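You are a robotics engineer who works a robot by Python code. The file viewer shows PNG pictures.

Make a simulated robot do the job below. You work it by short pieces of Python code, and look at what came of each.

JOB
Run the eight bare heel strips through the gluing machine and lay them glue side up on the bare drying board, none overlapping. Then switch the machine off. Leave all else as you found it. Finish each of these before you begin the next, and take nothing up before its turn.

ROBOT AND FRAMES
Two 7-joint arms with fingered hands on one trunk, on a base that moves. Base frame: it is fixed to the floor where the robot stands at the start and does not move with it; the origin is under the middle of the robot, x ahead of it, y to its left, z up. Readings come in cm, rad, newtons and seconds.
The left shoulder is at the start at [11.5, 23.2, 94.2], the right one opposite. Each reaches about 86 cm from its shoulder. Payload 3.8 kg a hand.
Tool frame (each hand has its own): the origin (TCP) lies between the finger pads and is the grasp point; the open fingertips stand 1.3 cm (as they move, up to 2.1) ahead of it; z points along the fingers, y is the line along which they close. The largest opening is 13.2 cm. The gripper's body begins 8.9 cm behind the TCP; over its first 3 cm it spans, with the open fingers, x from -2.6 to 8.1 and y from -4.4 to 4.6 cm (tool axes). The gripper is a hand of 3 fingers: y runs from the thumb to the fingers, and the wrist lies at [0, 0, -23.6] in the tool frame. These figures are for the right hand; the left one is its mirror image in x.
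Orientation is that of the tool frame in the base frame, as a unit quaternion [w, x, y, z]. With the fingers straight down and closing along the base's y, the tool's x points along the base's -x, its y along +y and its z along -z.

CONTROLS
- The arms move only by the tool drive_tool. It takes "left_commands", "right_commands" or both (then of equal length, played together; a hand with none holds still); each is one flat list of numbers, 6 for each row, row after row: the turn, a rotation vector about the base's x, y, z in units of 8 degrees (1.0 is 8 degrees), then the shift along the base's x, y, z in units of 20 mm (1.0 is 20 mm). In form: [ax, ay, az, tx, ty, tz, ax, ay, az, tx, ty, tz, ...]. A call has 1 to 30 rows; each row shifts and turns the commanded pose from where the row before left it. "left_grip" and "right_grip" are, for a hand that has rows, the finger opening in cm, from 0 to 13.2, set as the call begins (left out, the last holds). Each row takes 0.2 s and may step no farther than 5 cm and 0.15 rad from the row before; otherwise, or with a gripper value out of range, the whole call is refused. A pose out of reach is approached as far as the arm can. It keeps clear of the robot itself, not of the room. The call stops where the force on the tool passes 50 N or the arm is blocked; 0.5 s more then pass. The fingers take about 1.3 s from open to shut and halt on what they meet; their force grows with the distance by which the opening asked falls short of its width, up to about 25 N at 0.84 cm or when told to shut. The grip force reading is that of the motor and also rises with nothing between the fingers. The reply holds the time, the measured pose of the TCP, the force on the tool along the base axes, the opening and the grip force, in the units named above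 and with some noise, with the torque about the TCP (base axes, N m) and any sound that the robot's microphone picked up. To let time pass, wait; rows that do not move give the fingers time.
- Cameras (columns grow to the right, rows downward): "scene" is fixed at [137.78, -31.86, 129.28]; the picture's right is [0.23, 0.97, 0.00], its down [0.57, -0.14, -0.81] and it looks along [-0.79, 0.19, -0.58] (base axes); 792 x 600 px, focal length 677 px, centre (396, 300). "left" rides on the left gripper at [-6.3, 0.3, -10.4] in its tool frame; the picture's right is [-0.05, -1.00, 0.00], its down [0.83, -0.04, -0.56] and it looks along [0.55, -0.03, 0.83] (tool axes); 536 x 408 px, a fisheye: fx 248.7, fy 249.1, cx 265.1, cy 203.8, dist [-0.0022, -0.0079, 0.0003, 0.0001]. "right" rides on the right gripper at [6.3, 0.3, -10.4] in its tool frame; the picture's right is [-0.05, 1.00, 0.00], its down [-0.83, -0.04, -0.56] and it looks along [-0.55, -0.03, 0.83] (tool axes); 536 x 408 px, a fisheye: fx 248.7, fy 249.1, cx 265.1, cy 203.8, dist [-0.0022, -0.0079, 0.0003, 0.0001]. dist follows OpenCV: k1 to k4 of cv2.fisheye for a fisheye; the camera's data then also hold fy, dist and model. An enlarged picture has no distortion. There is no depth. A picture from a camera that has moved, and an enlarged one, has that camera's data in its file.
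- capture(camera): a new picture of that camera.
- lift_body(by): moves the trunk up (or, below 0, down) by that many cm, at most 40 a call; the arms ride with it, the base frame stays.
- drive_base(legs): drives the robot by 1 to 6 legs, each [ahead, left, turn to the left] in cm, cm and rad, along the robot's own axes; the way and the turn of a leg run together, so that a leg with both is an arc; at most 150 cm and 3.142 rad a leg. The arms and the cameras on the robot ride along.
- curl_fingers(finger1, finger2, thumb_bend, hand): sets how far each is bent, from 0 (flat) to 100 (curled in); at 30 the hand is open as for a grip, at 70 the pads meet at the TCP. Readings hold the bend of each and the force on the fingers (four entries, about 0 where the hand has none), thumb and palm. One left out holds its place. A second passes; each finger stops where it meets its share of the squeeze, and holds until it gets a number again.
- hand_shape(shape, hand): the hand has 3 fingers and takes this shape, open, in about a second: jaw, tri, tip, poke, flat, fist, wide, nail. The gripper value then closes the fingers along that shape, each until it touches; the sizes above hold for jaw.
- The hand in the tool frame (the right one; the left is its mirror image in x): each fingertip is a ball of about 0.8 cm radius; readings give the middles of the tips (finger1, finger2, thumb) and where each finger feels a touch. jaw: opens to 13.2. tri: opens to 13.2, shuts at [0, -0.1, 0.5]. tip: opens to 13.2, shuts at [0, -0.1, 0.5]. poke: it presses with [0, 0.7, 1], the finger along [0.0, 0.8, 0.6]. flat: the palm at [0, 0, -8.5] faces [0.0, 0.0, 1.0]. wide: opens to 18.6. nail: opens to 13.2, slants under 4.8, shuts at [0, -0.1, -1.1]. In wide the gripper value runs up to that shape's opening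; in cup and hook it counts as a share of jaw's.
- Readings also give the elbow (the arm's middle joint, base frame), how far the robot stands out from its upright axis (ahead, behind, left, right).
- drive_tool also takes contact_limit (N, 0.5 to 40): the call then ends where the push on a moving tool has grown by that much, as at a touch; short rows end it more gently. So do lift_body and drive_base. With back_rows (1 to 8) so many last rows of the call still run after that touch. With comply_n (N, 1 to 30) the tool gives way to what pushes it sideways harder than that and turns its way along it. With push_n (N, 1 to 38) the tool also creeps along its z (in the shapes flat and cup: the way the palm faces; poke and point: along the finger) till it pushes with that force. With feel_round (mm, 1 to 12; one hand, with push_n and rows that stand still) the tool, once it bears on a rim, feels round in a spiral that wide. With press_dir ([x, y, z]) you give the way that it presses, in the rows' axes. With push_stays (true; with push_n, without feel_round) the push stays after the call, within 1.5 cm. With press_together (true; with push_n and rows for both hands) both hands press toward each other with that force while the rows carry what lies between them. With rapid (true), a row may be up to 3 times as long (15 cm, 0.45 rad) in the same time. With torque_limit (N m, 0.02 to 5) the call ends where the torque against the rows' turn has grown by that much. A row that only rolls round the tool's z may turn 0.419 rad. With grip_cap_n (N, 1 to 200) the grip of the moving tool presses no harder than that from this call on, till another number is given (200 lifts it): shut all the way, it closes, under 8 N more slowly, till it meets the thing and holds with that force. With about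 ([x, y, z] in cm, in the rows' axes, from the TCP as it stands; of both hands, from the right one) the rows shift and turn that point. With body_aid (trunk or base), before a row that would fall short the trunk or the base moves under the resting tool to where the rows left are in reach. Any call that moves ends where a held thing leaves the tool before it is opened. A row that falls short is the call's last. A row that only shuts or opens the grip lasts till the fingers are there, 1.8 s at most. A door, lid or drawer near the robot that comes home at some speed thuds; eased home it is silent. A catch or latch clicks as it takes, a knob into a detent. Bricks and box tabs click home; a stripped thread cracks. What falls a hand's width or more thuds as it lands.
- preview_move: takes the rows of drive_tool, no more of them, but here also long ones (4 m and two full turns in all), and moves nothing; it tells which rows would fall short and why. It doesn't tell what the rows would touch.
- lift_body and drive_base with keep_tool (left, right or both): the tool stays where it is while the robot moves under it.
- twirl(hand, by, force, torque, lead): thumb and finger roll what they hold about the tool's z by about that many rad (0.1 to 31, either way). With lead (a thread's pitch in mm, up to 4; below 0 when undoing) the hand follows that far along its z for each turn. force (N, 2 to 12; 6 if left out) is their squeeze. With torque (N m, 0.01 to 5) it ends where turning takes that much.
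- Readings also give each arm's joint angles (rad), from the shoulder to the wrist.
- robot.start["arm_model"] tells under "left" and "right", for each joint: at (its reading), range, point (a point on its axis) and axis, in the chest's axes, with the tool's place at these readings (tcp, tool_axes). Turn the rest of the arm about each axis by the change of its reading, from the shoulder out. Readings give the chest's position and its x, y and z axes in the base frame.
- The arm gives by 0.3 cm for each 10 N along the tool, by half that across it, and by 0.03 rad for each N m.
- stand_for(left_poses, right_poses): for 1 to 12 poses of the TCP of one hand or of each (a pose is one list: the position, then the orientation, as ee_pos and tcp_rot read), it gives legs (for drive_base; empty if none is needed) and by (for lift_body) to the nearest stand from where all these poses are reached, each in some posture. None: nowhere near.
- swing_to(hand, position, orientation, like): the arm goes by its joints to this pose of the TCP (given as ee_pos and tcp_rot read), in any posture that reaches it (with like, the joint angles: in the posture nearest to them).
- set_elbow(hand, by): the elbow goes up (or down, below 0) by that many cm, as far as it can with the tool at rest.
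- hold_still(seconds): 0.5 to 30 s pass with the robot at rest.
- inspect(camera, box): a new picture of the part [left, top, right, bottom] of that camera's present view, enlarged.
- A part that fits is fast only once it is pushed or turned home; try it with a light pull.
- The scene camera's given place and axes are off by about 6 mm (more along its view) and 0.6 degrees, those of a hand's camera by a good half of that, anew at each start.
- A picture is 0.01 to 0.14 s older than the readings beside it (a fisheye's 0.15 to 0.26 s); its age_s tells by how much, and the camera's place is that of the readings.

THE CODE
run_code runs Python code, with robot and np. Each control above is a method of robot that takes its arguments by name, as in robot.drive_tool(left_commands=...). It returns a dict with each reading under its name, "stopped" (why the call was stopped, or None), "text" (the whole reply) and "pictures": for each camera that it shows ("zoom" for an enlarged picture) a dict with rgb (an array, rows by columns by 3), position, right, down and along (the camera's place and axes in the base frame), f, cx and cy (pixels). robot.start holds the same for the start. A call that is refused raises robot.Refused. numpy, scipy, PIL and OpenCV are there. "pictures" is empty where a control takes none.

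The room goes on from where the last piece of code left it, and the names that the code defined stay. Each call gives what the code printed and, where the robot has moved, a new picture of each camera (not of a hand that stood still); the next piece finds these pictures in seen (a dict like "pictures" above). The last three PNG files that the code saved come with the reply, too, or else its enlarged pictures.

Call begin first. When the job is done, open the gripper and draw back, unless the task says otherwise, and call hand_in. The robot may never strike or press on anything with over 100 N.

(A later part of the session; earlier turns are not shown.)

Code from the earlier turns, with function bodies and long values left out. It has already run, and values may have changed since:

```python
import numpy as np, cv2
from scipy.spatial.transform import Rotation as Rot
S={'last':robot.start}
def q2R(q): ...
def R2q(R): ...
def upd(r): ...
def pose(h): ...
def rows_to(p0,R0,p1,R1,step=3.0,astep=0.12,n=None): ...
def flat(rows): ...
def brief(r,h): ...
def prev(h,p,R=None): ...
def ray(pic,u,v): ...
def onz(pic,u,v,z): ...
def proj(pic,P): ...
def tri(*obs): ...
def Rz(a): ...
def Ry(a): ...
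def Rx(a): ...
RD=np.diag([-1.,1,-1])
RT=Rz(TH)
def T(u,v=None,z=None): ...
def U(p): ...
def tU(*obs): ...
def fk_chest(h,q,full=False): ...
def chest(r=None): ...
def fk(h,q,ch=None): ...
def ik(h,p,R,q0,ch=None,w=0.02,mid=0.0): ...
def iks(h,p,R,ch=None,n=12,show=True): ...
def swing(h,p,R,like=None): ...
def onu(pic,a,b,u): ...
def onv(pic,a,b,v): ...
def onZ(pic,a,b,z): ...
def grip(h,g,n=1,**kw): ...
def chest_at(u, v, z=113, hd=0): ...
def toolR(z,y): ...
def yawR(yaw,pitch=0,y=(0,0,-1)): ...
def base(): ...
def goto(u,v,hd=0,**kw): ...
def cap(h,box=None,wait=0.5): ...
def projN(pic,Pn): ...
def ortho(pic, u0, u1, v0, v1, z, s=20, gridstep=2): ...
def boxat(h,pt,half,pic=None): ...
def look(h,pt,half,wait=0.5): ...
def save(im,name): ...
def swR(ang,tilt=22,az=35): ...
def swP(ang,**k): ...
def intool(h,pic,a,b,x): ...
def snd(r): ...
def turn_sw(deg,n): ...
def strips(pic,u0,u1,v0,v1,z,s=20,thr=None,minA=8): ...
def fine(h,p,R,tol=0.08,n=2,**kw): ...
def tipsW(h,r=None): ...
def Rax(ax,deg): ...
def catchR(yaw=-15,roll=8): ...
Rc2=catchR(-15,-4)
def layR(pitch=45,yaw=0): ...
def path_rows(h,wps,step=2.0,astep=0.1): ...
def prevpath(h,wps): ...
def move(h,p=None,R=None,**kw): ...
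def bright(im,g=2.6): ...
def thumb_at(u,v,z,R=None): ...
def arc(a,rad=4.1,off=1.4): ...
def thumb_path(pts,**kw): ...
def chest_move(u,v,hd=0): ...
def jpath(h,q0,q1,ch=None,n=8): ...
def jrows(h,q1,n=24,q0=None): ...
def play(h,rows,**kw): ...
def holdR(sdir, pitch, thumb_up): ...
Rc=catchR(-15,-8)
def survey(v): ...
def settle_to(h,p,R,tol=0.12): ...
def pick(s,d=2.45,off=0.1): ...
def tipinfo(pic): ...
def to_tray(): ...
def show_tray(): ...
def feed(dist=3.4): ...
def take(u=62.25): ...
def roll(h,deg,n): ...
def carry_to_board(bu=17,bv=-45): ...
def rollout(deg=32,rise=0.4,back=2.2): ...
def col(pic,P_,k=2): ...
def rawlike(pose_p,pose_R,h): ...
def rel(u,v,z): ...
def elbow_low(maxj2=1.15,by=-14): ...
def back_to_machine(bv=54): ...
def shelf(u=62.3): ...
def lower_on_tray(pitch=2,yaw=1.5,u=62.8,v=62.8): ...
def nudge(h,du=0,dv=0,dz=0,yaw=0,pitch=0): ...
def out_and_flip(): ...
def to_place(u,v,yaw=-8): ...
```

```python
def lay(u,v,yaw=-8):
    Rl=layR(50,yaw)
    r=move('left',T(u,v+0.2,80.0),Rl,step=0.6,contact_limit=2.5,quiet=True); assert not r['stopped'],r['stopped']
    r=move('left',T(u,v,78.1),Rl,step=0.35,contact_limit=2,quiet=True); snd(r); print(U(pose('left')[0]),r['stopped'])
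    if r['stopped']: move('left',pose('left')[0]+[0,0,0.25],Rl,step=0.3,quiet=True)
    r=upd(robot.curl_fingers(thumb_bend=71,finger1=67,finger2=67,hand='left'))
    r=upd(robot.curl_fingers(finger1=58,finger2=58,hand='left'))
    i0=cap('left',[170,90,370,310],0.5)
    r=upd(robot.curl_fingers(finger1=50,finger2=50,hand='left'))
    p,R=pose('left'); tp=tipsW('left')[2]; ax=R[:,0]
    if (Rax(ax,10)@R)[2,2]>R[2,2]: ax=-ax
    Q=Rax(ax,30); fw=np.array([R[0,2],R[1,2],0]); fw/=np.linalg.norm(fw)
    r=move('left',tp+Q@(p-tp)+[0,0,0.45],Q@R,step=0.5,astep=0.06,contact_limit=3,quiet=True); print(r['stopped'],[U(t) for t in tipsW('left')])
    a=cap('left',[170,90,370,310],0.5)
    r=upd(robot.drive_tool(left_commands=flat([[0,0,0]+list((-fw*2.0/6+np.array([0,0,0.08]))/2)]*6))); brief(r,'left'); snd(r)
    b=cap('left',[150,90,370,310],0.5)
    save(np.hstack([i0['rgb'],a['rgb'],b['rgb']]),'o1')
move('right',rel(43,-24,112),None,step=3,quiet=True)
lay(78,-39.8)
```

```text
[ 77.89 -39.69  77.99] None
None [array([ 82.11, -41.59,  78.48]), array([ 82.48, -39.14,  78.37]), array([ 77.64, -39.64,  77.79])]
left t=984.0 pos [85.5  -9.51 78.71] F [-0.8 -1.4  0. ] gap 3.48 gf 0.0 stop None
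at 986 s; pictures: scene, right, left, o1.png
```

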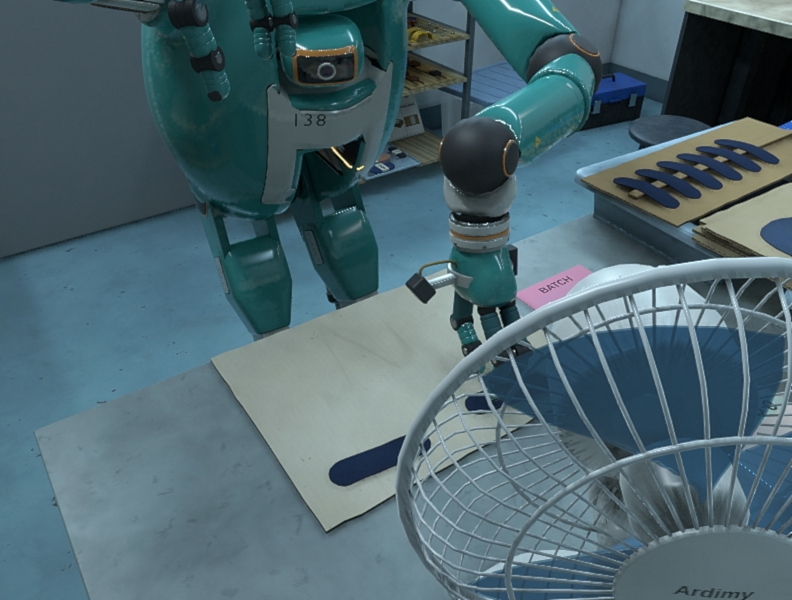

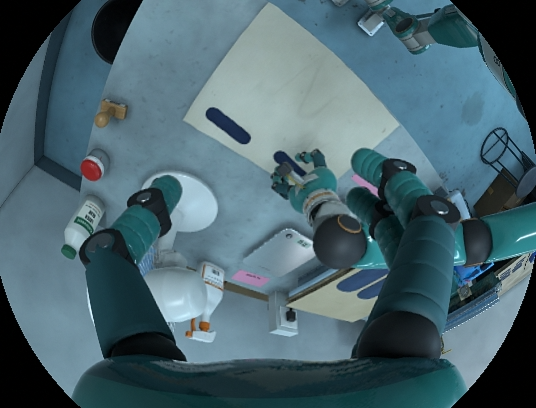

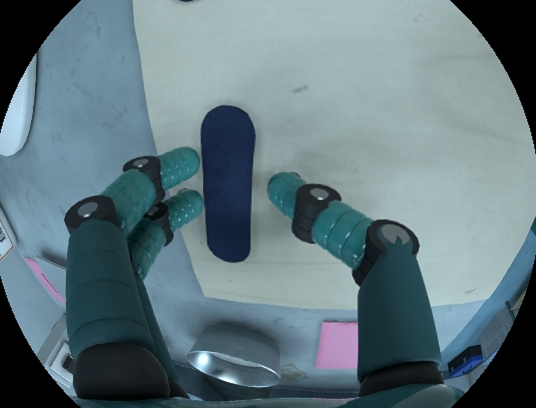

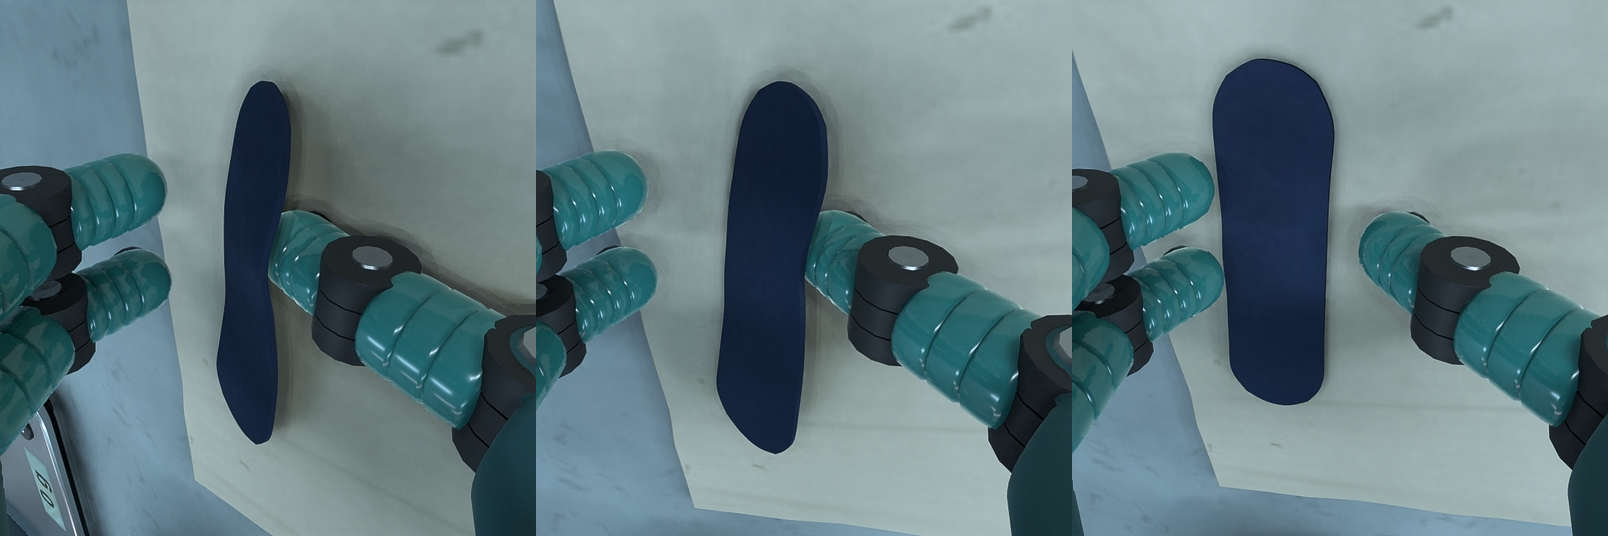

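```python
def leave_and_map():
    move('left',pose('left')[0]+[0,0,5],None,step=1.5,quiet=True)
    move('left',rel(54,14,100),layR(45,-10),step=2.5,quiet=True)
    pic=cap('right',None,0.5); o,im=strips(pic,53,85,-66,-24,76.4,s=16); 
    save(im,'o3')
def next_pick(vexp):
    o,im=survey(vexp); s=o[0]; assert abs(s['c'][1]-vexp)<1.2 and s['L']>10 and abs(s['ang'])<15
    pick(s,d=min(2.45,61.42-s['e0'][0]))
leave_and_map(); back_to_machine(); next_pick(25)
```

```text
strip c [ 79.53 -38.08] ang 80.8 L 10.5 W 2.57 A 26.1 [ 78.68 -43.32] [ 80.37 -32.93]
  strip c [ 79.23 -54.79] ang 82.9 L 10.5 W 2.64 A 26.8 [ 78.57 -59.99] [ 79.88 -49.57]
left t=996.7 pos [ 74.64  16.29 101.83] F [-0.2 -0.8  0. ] gap 3.49 gf 0.2 stop None
   err [ 0.14  0.04 -0.17] ang 0.011 j [ 0.85  1.44 -0.53  2.43  0.34 -0.98  1.27]
elbow [38.93 15.26 95.53] [0.63, 0.99, -0.12, 2.417, 0.459, -1.173, 0.745]
left t=1000.5 pos [ 71.14  26.96 113.05] F [-0.2  0.7  0.3] gap 3.49 gf 0.0 stop None
   err [-0.35  0.08  0.05] ang 0.004 j [ 0.33  1.11  0.35  2.29  0.68 -0.66  0.59]
base [10.41 52.65 -0.03] None L [ 65.39  85.82 112.91] R [ 53.97  32.73 111.94]
left t=1015.7 pos [ 26.7  108.92 107.85] F [-0.2  0.   0.2] gap 3.49 gf 0.0 stop None
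   U [ 63.96  92.12 107.85] j [-0.29  1.54  0.45  2.15 -0.63 -0.28 -1.01] elb [ 14.15 109.3  112.4 ]
left t=1017.7 pos [ 26.76 104.5   96.71] F [-0.4  0.5 -0.2] gap 3.49 gf 0.1 stop None
   err [0.13 0.02 0.21] ang 0.006 j [-0.02  1.24  0.    2.18 -0.84 -0.33 -1.04]
[[-1.24, 0.74, 0.46], [1.23, 0.88, 0.5], [-0.02, -4.23, 0.4]] [ 13.38 107.68 101.9 ]
  strip c [64.42 24.86] ang 1.0 L 10.6 W 2.89 A 29.6 [59.11 24.77] [69.75 24.95]
  strip c [64.45 19.93] ang 0.5 L 10.5 W 2.94 A 29.8 [59.18 19.88] [69.72 19.98]
hover [61.34 24.97 84.97] want [61.42 24.91] gap 4.05
down [61.41 24.98 83.59] [0.0, 1.1, 0.1, 0.1, 0.0, 0.0]
shut [61.3  24.97 83.58] 2.36
right t=1038.8 pos [48.51 45.43 88.7 ] F [-0.1  0.1 -0.2] gap 2.33 gf 0.4 stop None
at 1040 s; pictures: scene, right, left, o3.png, o1.png
```

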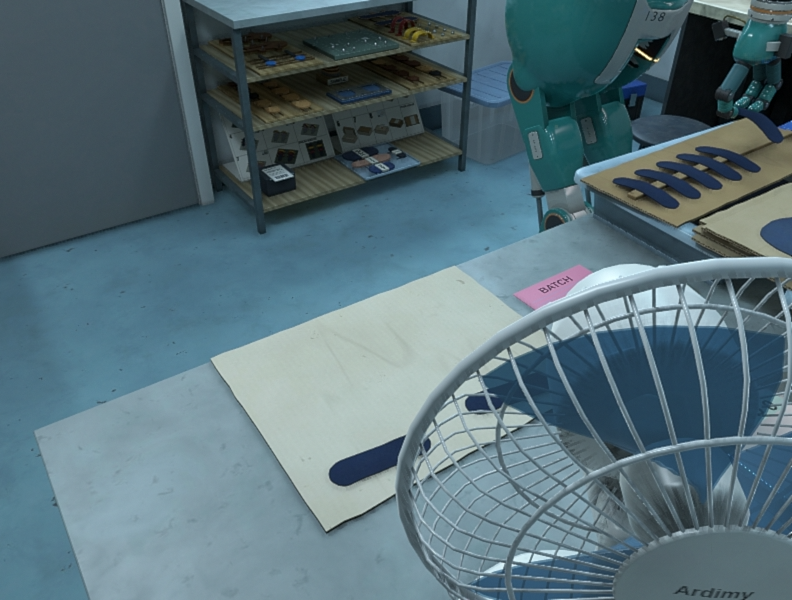

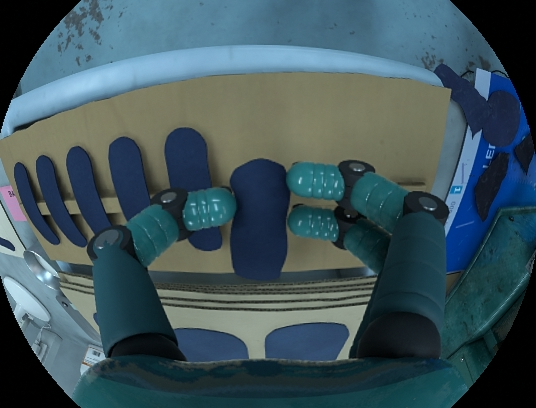

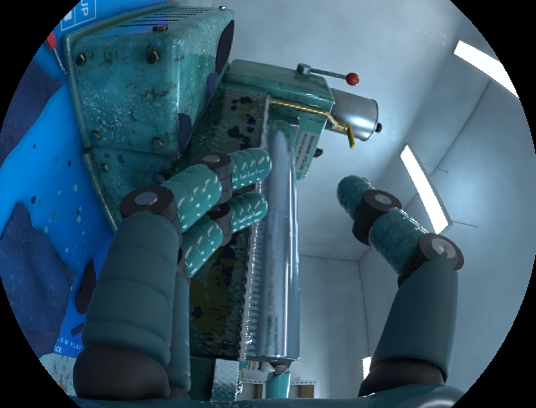

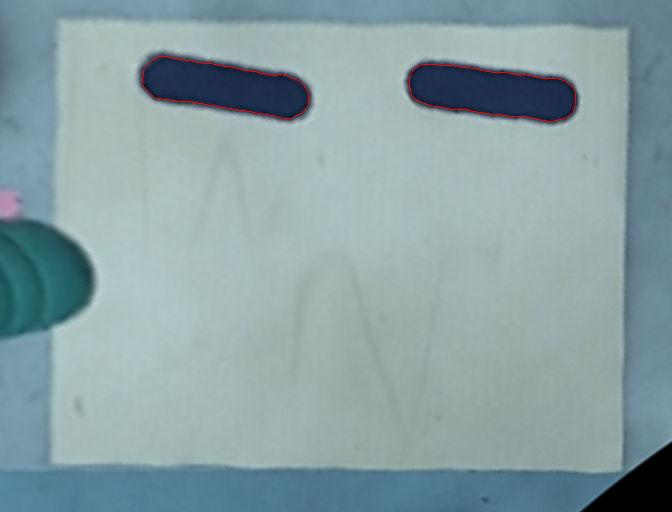

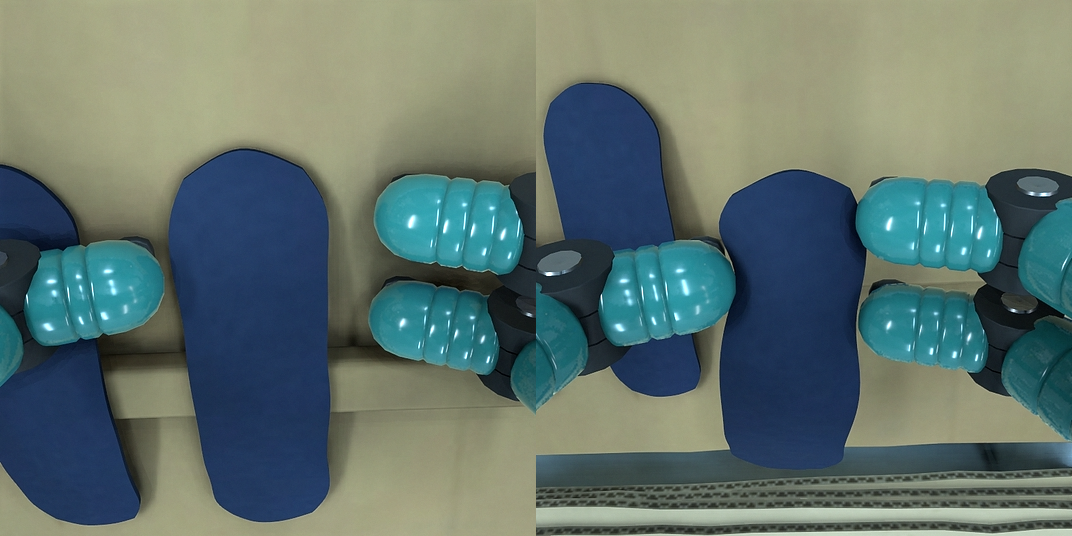

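```python
def shelf(u=62.25):
    r=move('left',T(u,82.9,96.45),Rc,step=0.6,contact_limit=2.5,quiet=True); settle_to('left',T(u,82.9,96.45),Rc)
    t=[U(t) for t in tipsW('left')]; dz=95.83-t[1][2]
    if abs(dz)>0.1: nudge('left',dz=dz)
    print('shelf',[U(t) for t in tipsW('left')],r['stopped'],S['last']['left_joint angles'])
to_tray(); shelf(); lower_on_tray(pitch=0,yaw=2.5,u=62.7)
```

```text
shelf [array([63.04, 83.82, 95.53]), array([62.51, 81.48, 95.83]), array([ 62.84,  83.31, 100.62])] None [0.124, 1.283, -0.204, 2.271, -0.742, -0.513, -1.169]
None
R at [62.63 62.86 97.2 ]
[array([63.03, 83.82, 95.53]), array([62.5 , 81.49, 95.83]), array([ 62.83,  83.31, 100.62])]
at 1063 s; pictures: scene, right, left, o1.png
```

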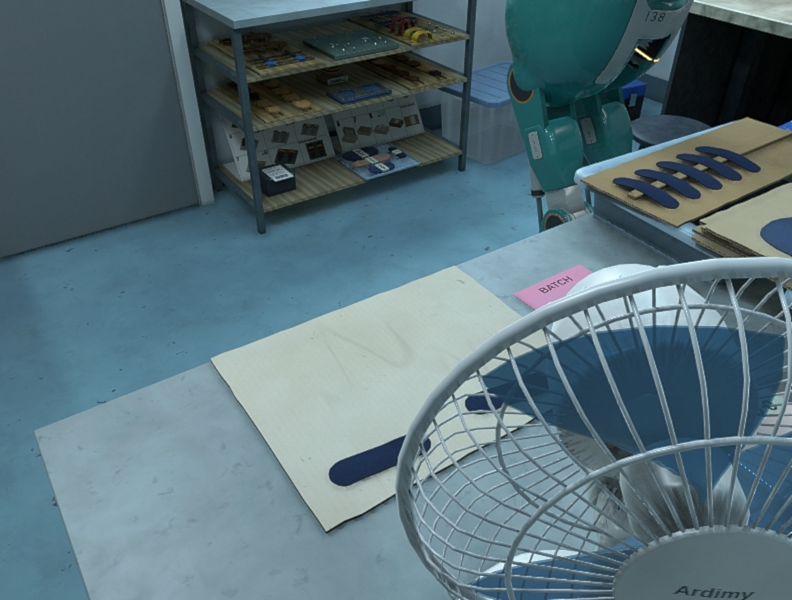

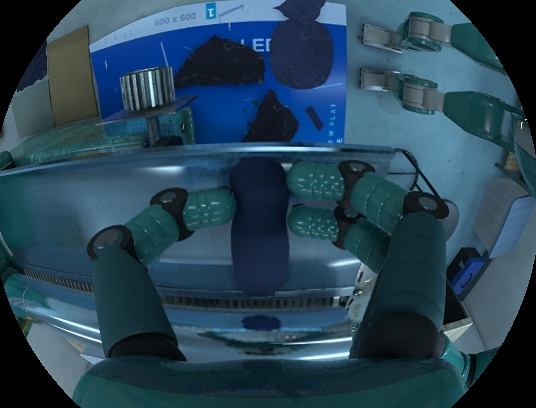

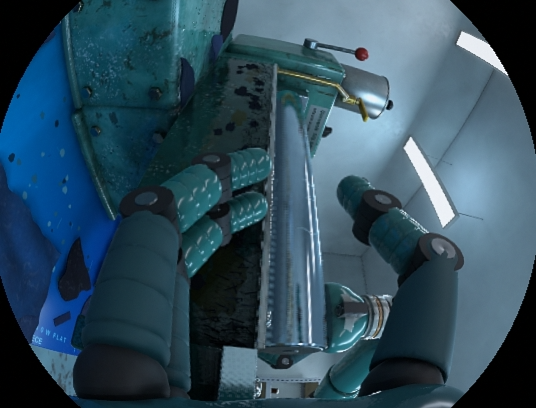

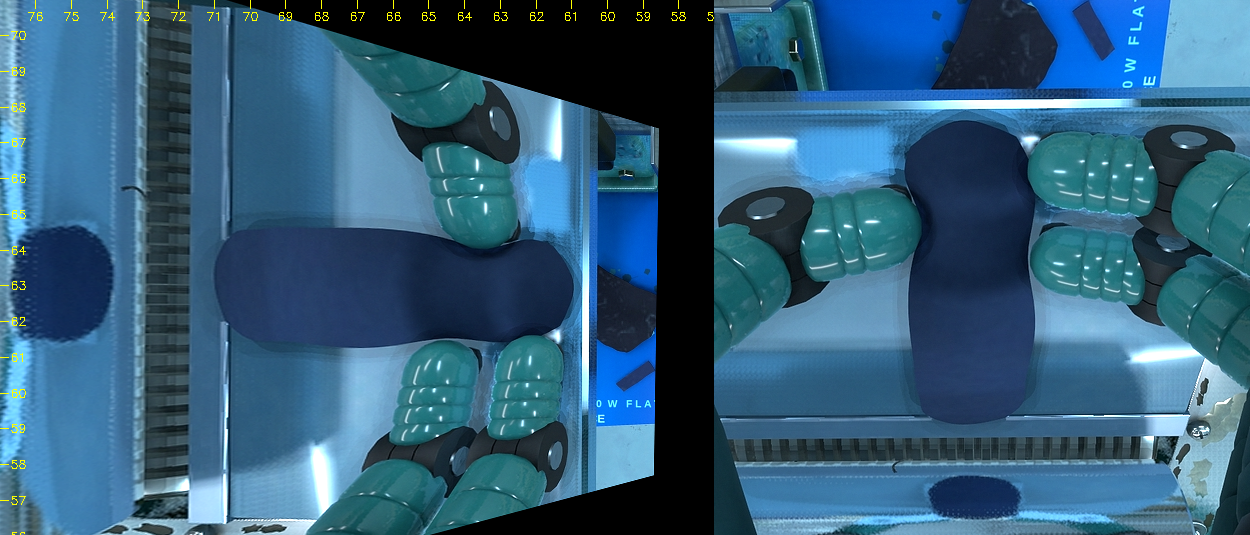

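```python
nudge('right',du=0.15)
feed(3.6)
```

```text
right [62.73 62.92 97.19] None
right t=1068.3 pos [35.02 84.39 97.1 ] F [0.  0.6 0.2] gap 2.3 gf 0.1 stop stopped in row 7 (right hand): the held thing left the tool; the commanded pose is now the measured one
[array([63.03, 83.82, 95.53]), array([62.5 , 81.49, 95.83]), array([ 62.83,  83.31, 100.62])]
at 1075 s; pictures: scene, right, o1.png
```

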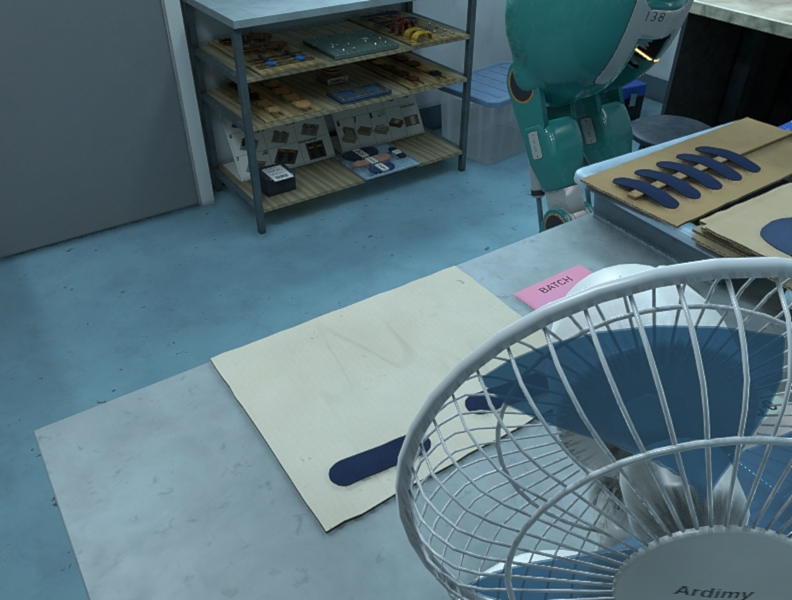

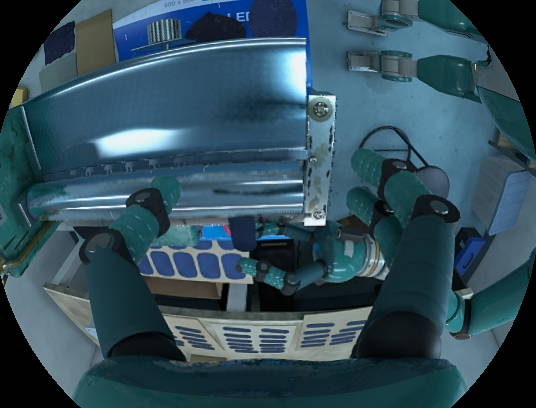

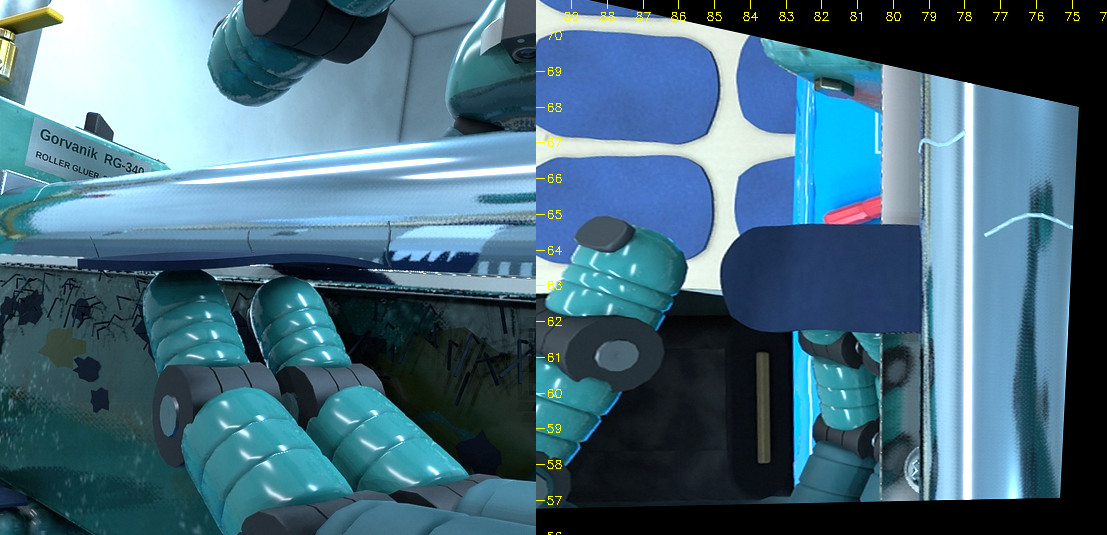

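```python
take(62.35)
```

```text
[[-1.22, 0.99, 0.49], [1.25, 0.76, 0.41], [0.0, -0.42, 0.14]]
at 1086 s; pictures: scene, left, o1.png
```

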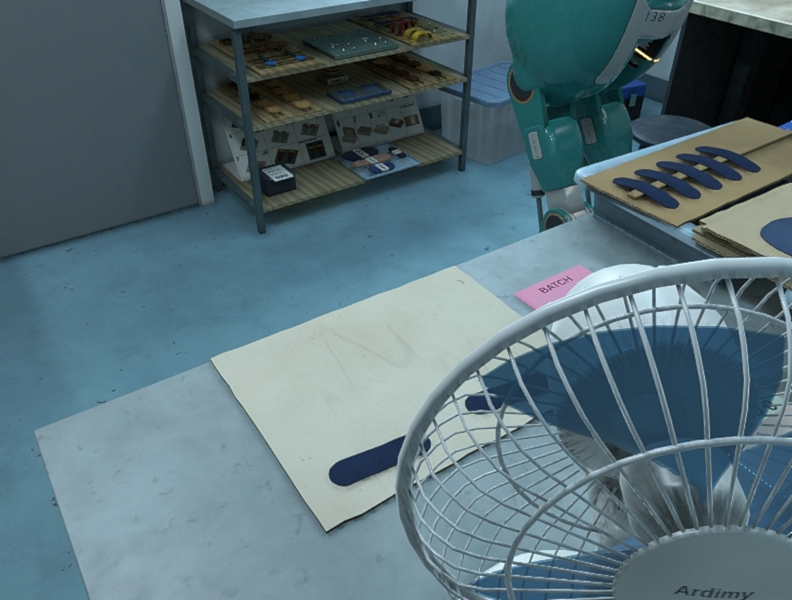

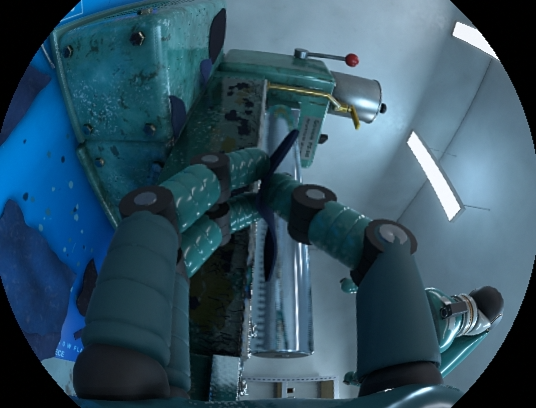

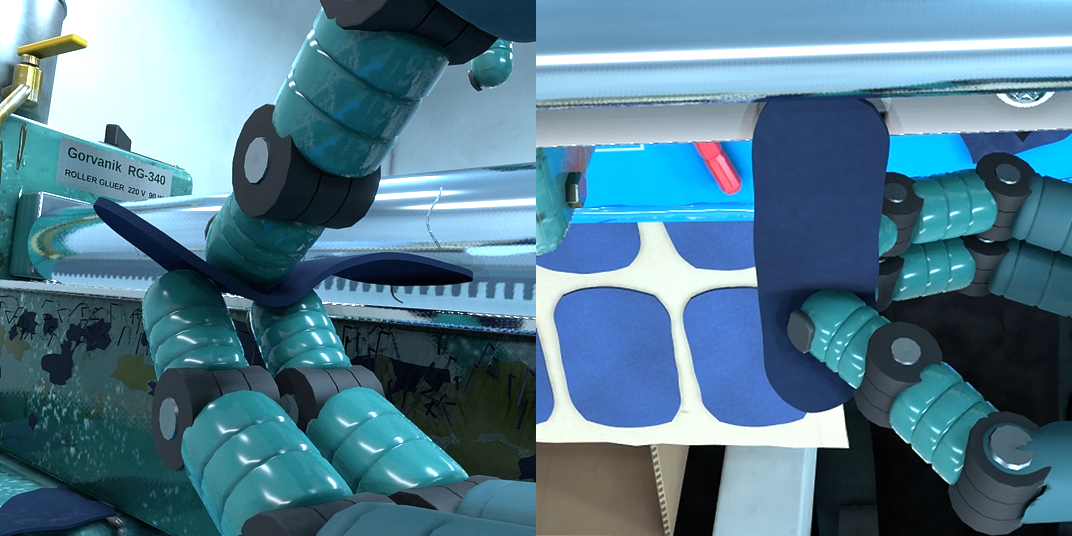

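```python
out_and_flip(); to_place(71.8,-56.5)
```

```text
left t=1100.6 pos [ 26.88 108.92 106.09] F [ 0.5  0.2 -0.1] gap 0.24 gf 0.1 stop None
   U [ 64.13  92.05 106.09] j [ 0.02  1.13  0.41  2.16  0.79 -0.29  0.44] elb [ 13.66 106.77  99.28]
base [ 12.88 -49.48  -1.4 ] None L [ 69.94 -19.97 112.89] R [ 57.06 -69.13 112.21]
[ 46.93 -14.2   99.79] [1.309, 0.721, -1.15, 2.128, 0.129, -1.452, 1.382]
base [ 15.17 -49.24  -0.03] None L [ 70.26 -47.66  89.96] R [ 59.88 -67.49 112.16]
left t=1125.6 pos [ 86.59 -25.21  83.99] F [-0.2 -0.7  0.5] gap 0.24 gf 0.0 stop None
   err [ 0.03 -0.06 -0.01] ang 0.003 j [ 1.42  0.42 -1.11  1.7   0.46 -1.52  1.3 ]
elbow [ 50.98 -23.18  99.22] [[-1.22, 0.99, 0.49], [1.25, 0.76, 0.41], [-0.07, -0.38, 0.11]]
at 1126 s; pictures: scene, right, left
```

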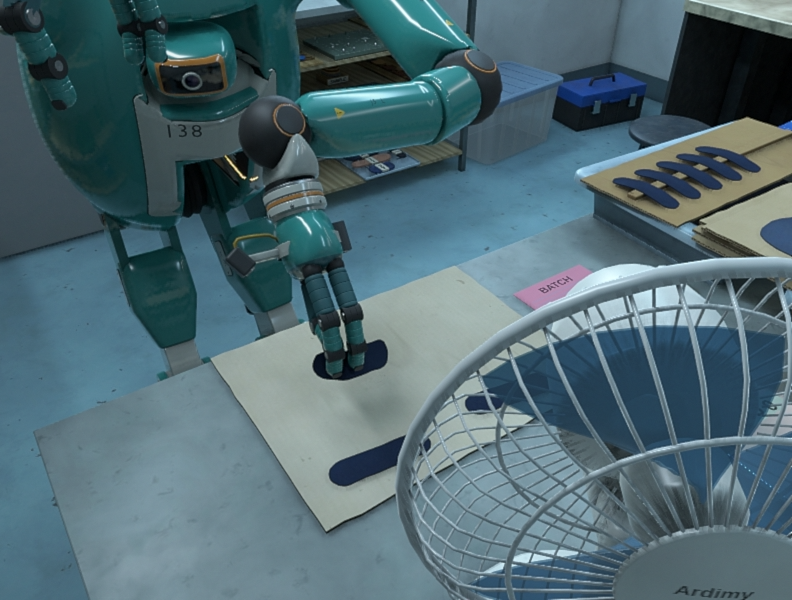

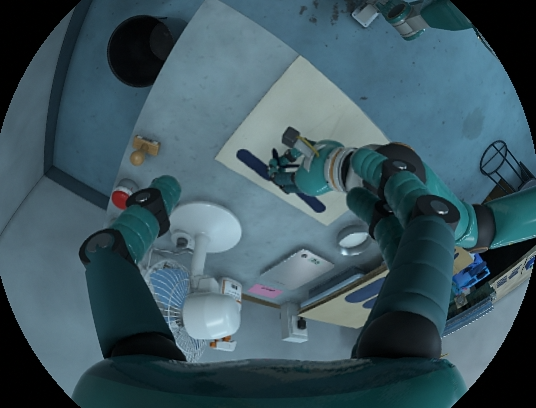

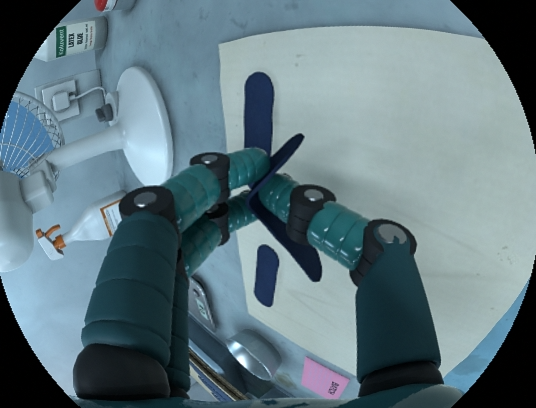

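```python
move('left',T(71.8,-54.5,84),layR(50,-14),quiet=True)
lay(71.8,-56.5,yaw=-14)
```

```text
[ 71.9  -56.58  78.11] None
None [array([ 75.81, -58.93,  78.3 ]), array([ 76.41, -56.59,  78.38]), array([ 71.52, -56.64,  77.72])]
left t=1143.8 pos [ 85.65 -27.22  78.57] F [0.4 0.3 0. ] gap 3.47 gf 0.0 stop None
at 1145 s; pictures: scene, left, o1.png
```

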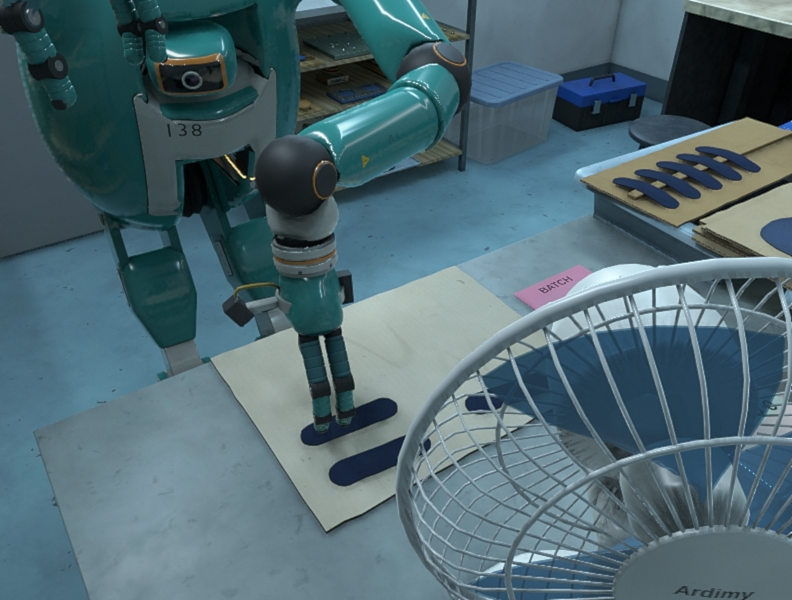

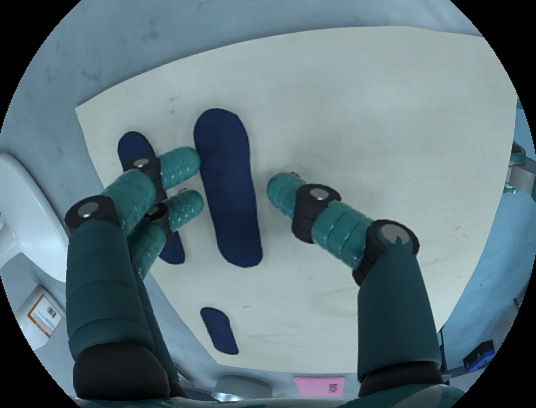

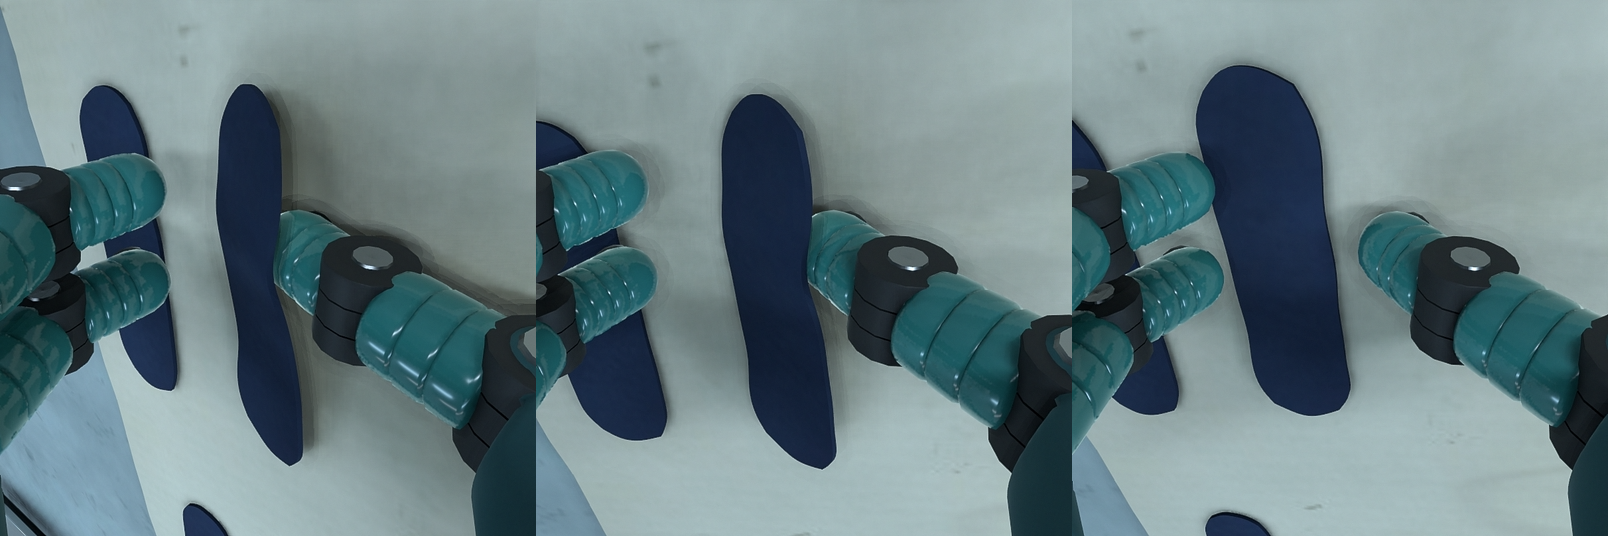

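```python
leave_and_map(); back_to_machine(); next_pick(20)
```

```text
strip c [ 79.4  -38.02] ang 80.4 L 10.5 W 2.54 A 25.8 [ 78.51 -43.23] [ 80.27 -32.85]
  strip c [ 73.09 -54.67] ang 83.8 L 10.6 W 2.60 A 26.5 [ 72.53 -59.93] [ 73.66 -49.42]
  strip c [ 79.07 -54.78] ang 83.0 L 10.5 W 2.58 A 26.1 [ 78.43 -59.98] [ 79.71 -49.56]
left t=1156.3 pos [ 74.52  -0.63 101.67] F [-0.4  0.4 -0.1] gap 3.46 gf 0.0 stop None
   err [ 0.17 -0.   -0.33] ang 0.005 j [ 0.82  1.41 -0.49  2.43  0.37 -0.98  1.23]
elbow [32.9  -0.93 94.35] [0.628, 0.946, -0.084, 2.423, 0.487, -1.206, 0.688]
left t=1160.2 pos [ 71.3   10.01 112.97] F [ 0.  -0.2  0.1] gap 3.46 gf 0.0 stop None
   err [-0.04  0.01 -0.03] ang 0.003 j [ 0.37  1.05  0.36  2.3   0.7  -0.72  0.52]
base [10.74 53.68  0.37] None L [ 65.22  87.31 113.02] R [ 53.63  34.26 112.16]
left t=1176.5 pos [ 26.7  108.84 108.03] F [-0.1  0.3 -0.6] gap 3.46 gf 0.0 stop None
   U [ 63.93  92.04 108.03] j [-0.25  1.56  0.42  2.19 -0.56 -0.32 -1.07] elb [ 14.63 110.88 112.65]
left t=1178.5 pos [ 26.6  104.47  96.32] F [ 0.  -1.2  0. ] gap 3.46 gf 0.0 stop None
   err [-0.03 -0.01 -0.18] ang 0.008 j [ 0.02  1.25 -0.07  2.21 -0.79 -0.39 -1.11]
[[-1.21, 0.71, 0.44], [1.16, 0.89, 0.52], [-0.02, -4.14, 0.4]] [ 14.09 108.85 101.25]
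  strip c [64.63 19.86] ang 0.5 L 10.5 W 2.89 A 29.3 [59.38 19.82] [69.88 19.91]
  strip c [64.73 14.93] ang 0.5 L 10.5 W 2.92 A 29.4 [59.45 14.89] [69.99 14.97]
hover [61.49 19.99 85.06] want [61.42 19.94] gap 4.03
down [61.45 19.8  83.59] [0.9, 0.8, 0.0, 0.1, 0.0, 0.1]
shut [61.56 19.87 83.44] 2.34
right t=1198.0 pos [50.37 40.4  88.6 ] F [ 0.5 -0.1  0.9] gap 2.31 gf 0.2 stop None
at 1200 s; pictures: scene, right, left, o3.png, o1.png
```

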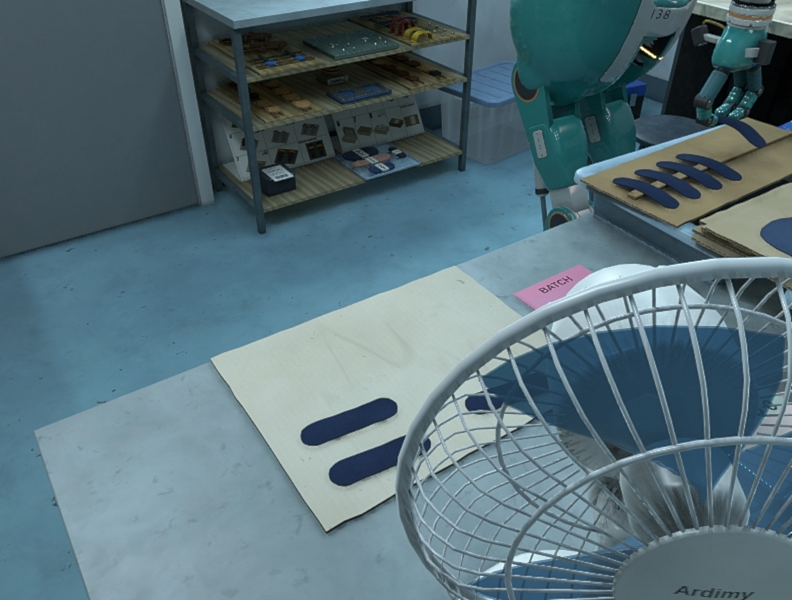

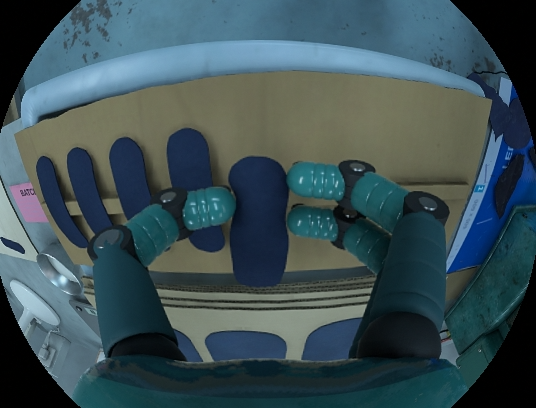

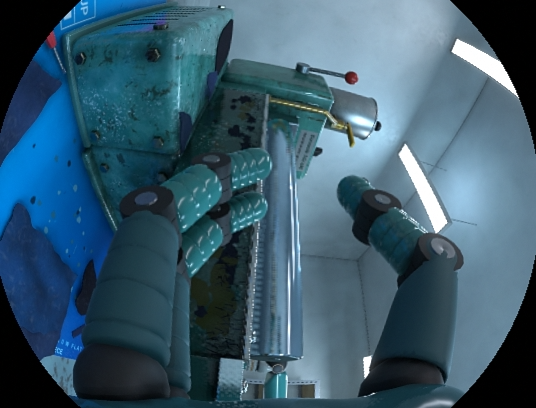

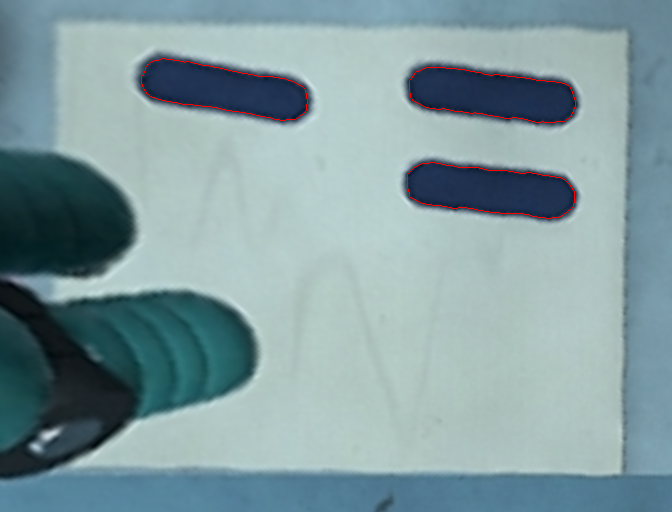

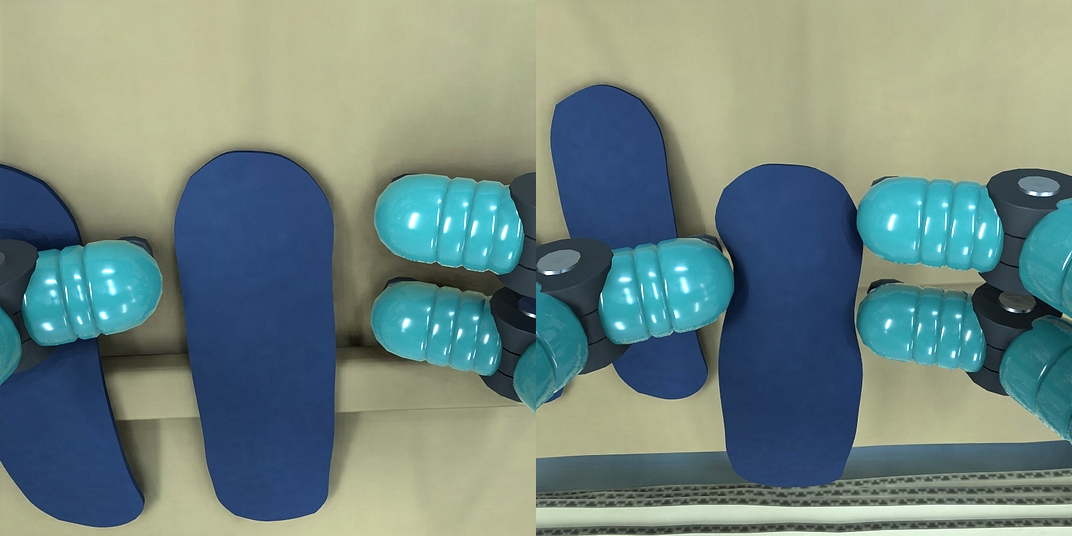

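```python
def next_pick(vexp):
    o,im=survey(vexp); s=o[0]; assert abs(s['c'][1]-vexp)<1.2 and s['L']>10 and abs(s['ang'])<15
    pick(s,d=2.3)
to_tray(); shelf(); lower_on_tray(pitch=1.5,yaw=2.5,u=62.8)
```

```text
left [62.22 82.91 96.51] None
shelf [array([62.93, 83.86, 95.64]), array([62.4 , 81.54, 95.79]), array([ 62.76,  83.38, 100.61])] None [0.183, 1.257, -0.272, 2.288, -0.695, -0.557, -1.248]
None
R at [62.82 62.77 97.22]
[array([62.94, 83.84, 95.64]), array([62.41, 81.53, 95.79]), array([ 62.77,  83.36, 100.61])]
at 1222 s; pictures: scene, right, left, o1.png
```

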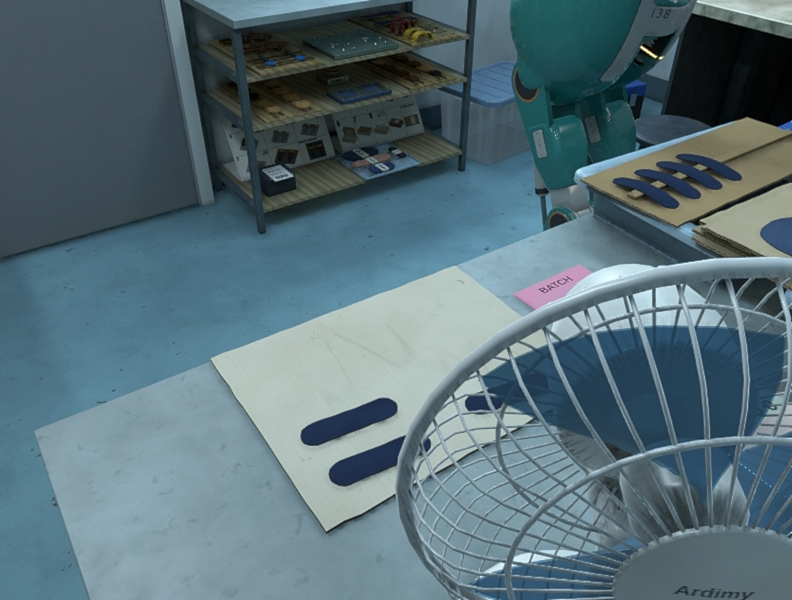

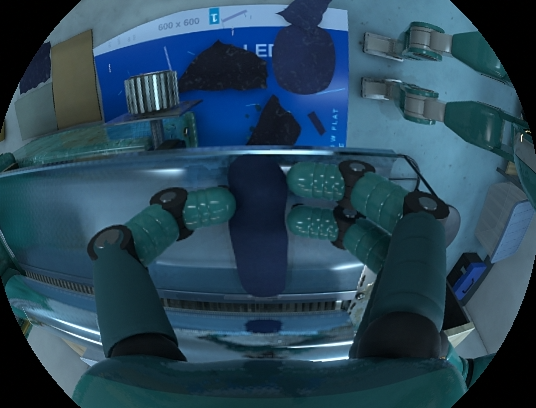

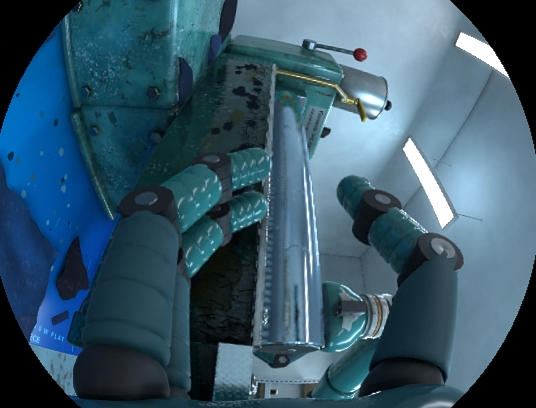

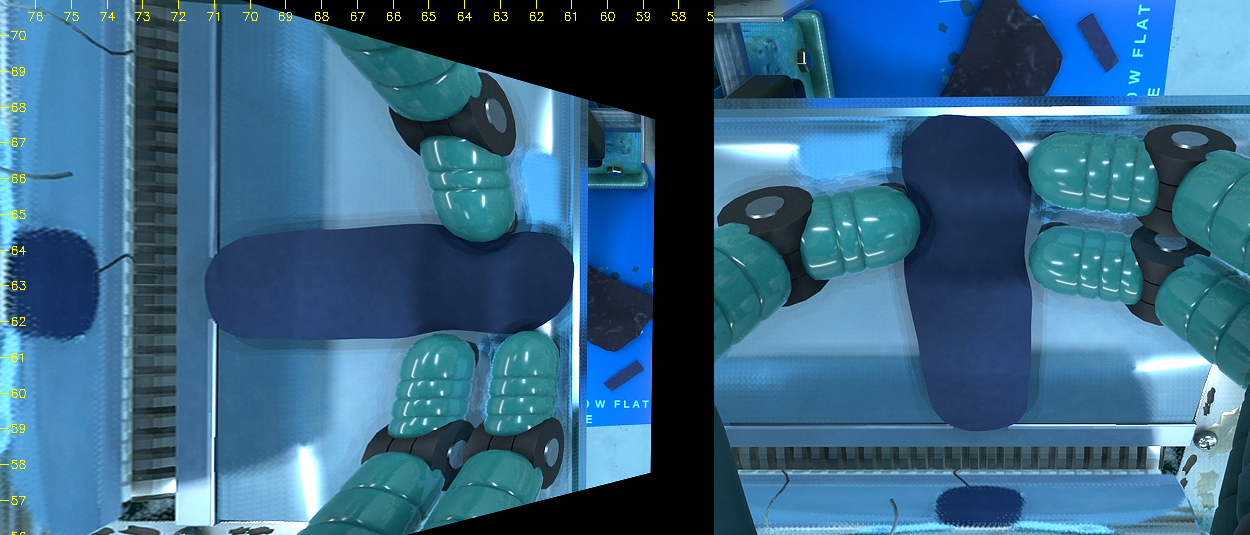

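```python
nudge('left',dz=-0.12); nudge('right',yaw=-0.7)
feed(3.6)
```

```text
left [62.12 83.15 96.44] None
right [62.79 62.81 97.13] None
right t=1227.4 pos [35.14 83.9  97.23] F [-0.3  0.1  0.1] gap 2.38 gf 0.1 stop stopped in row 7 (right hand): the held thing left the tool; the commanded pose is now the measured one
[array([62.83, 84.1 , 95.59]), array([62.3 , 81.79, 95.74]), array([ 62.66,  83.62, 100.56])]
at 1235 s; pictures: scene, right, o1.png
```

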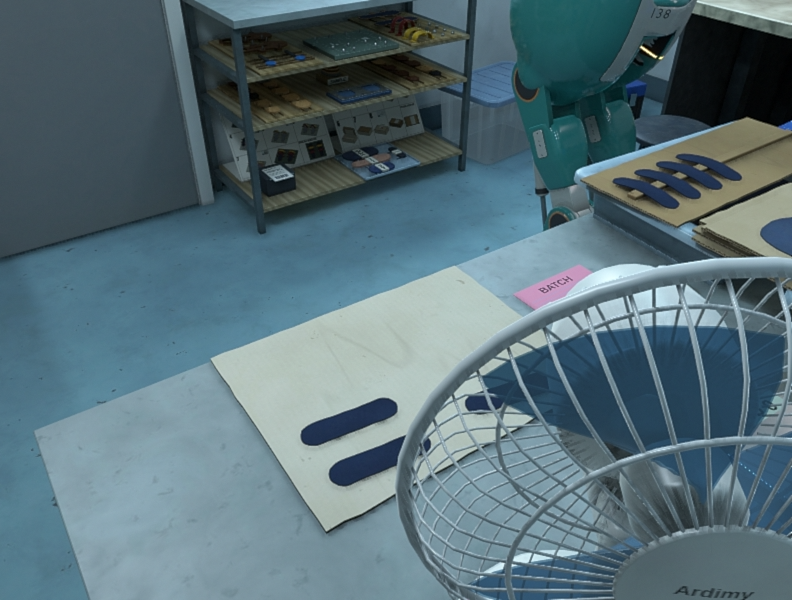

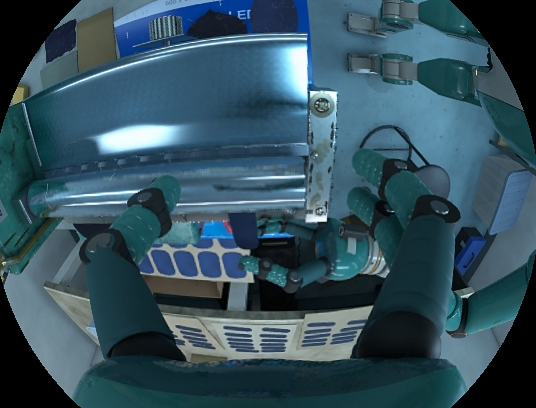

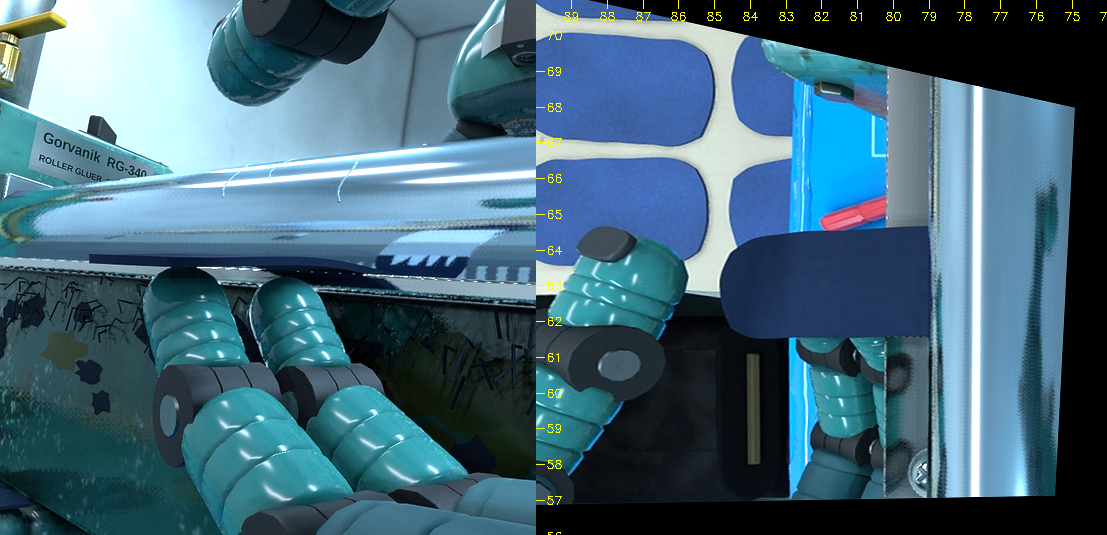

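```python
take(62.2)
```

```text
[[-1.18, 0.9, 0.46], [1.16, 0.89, 0.52], [0.05, -0.45, 0.15]]
at 1246 s; pictures: scene, left, o1.png
```

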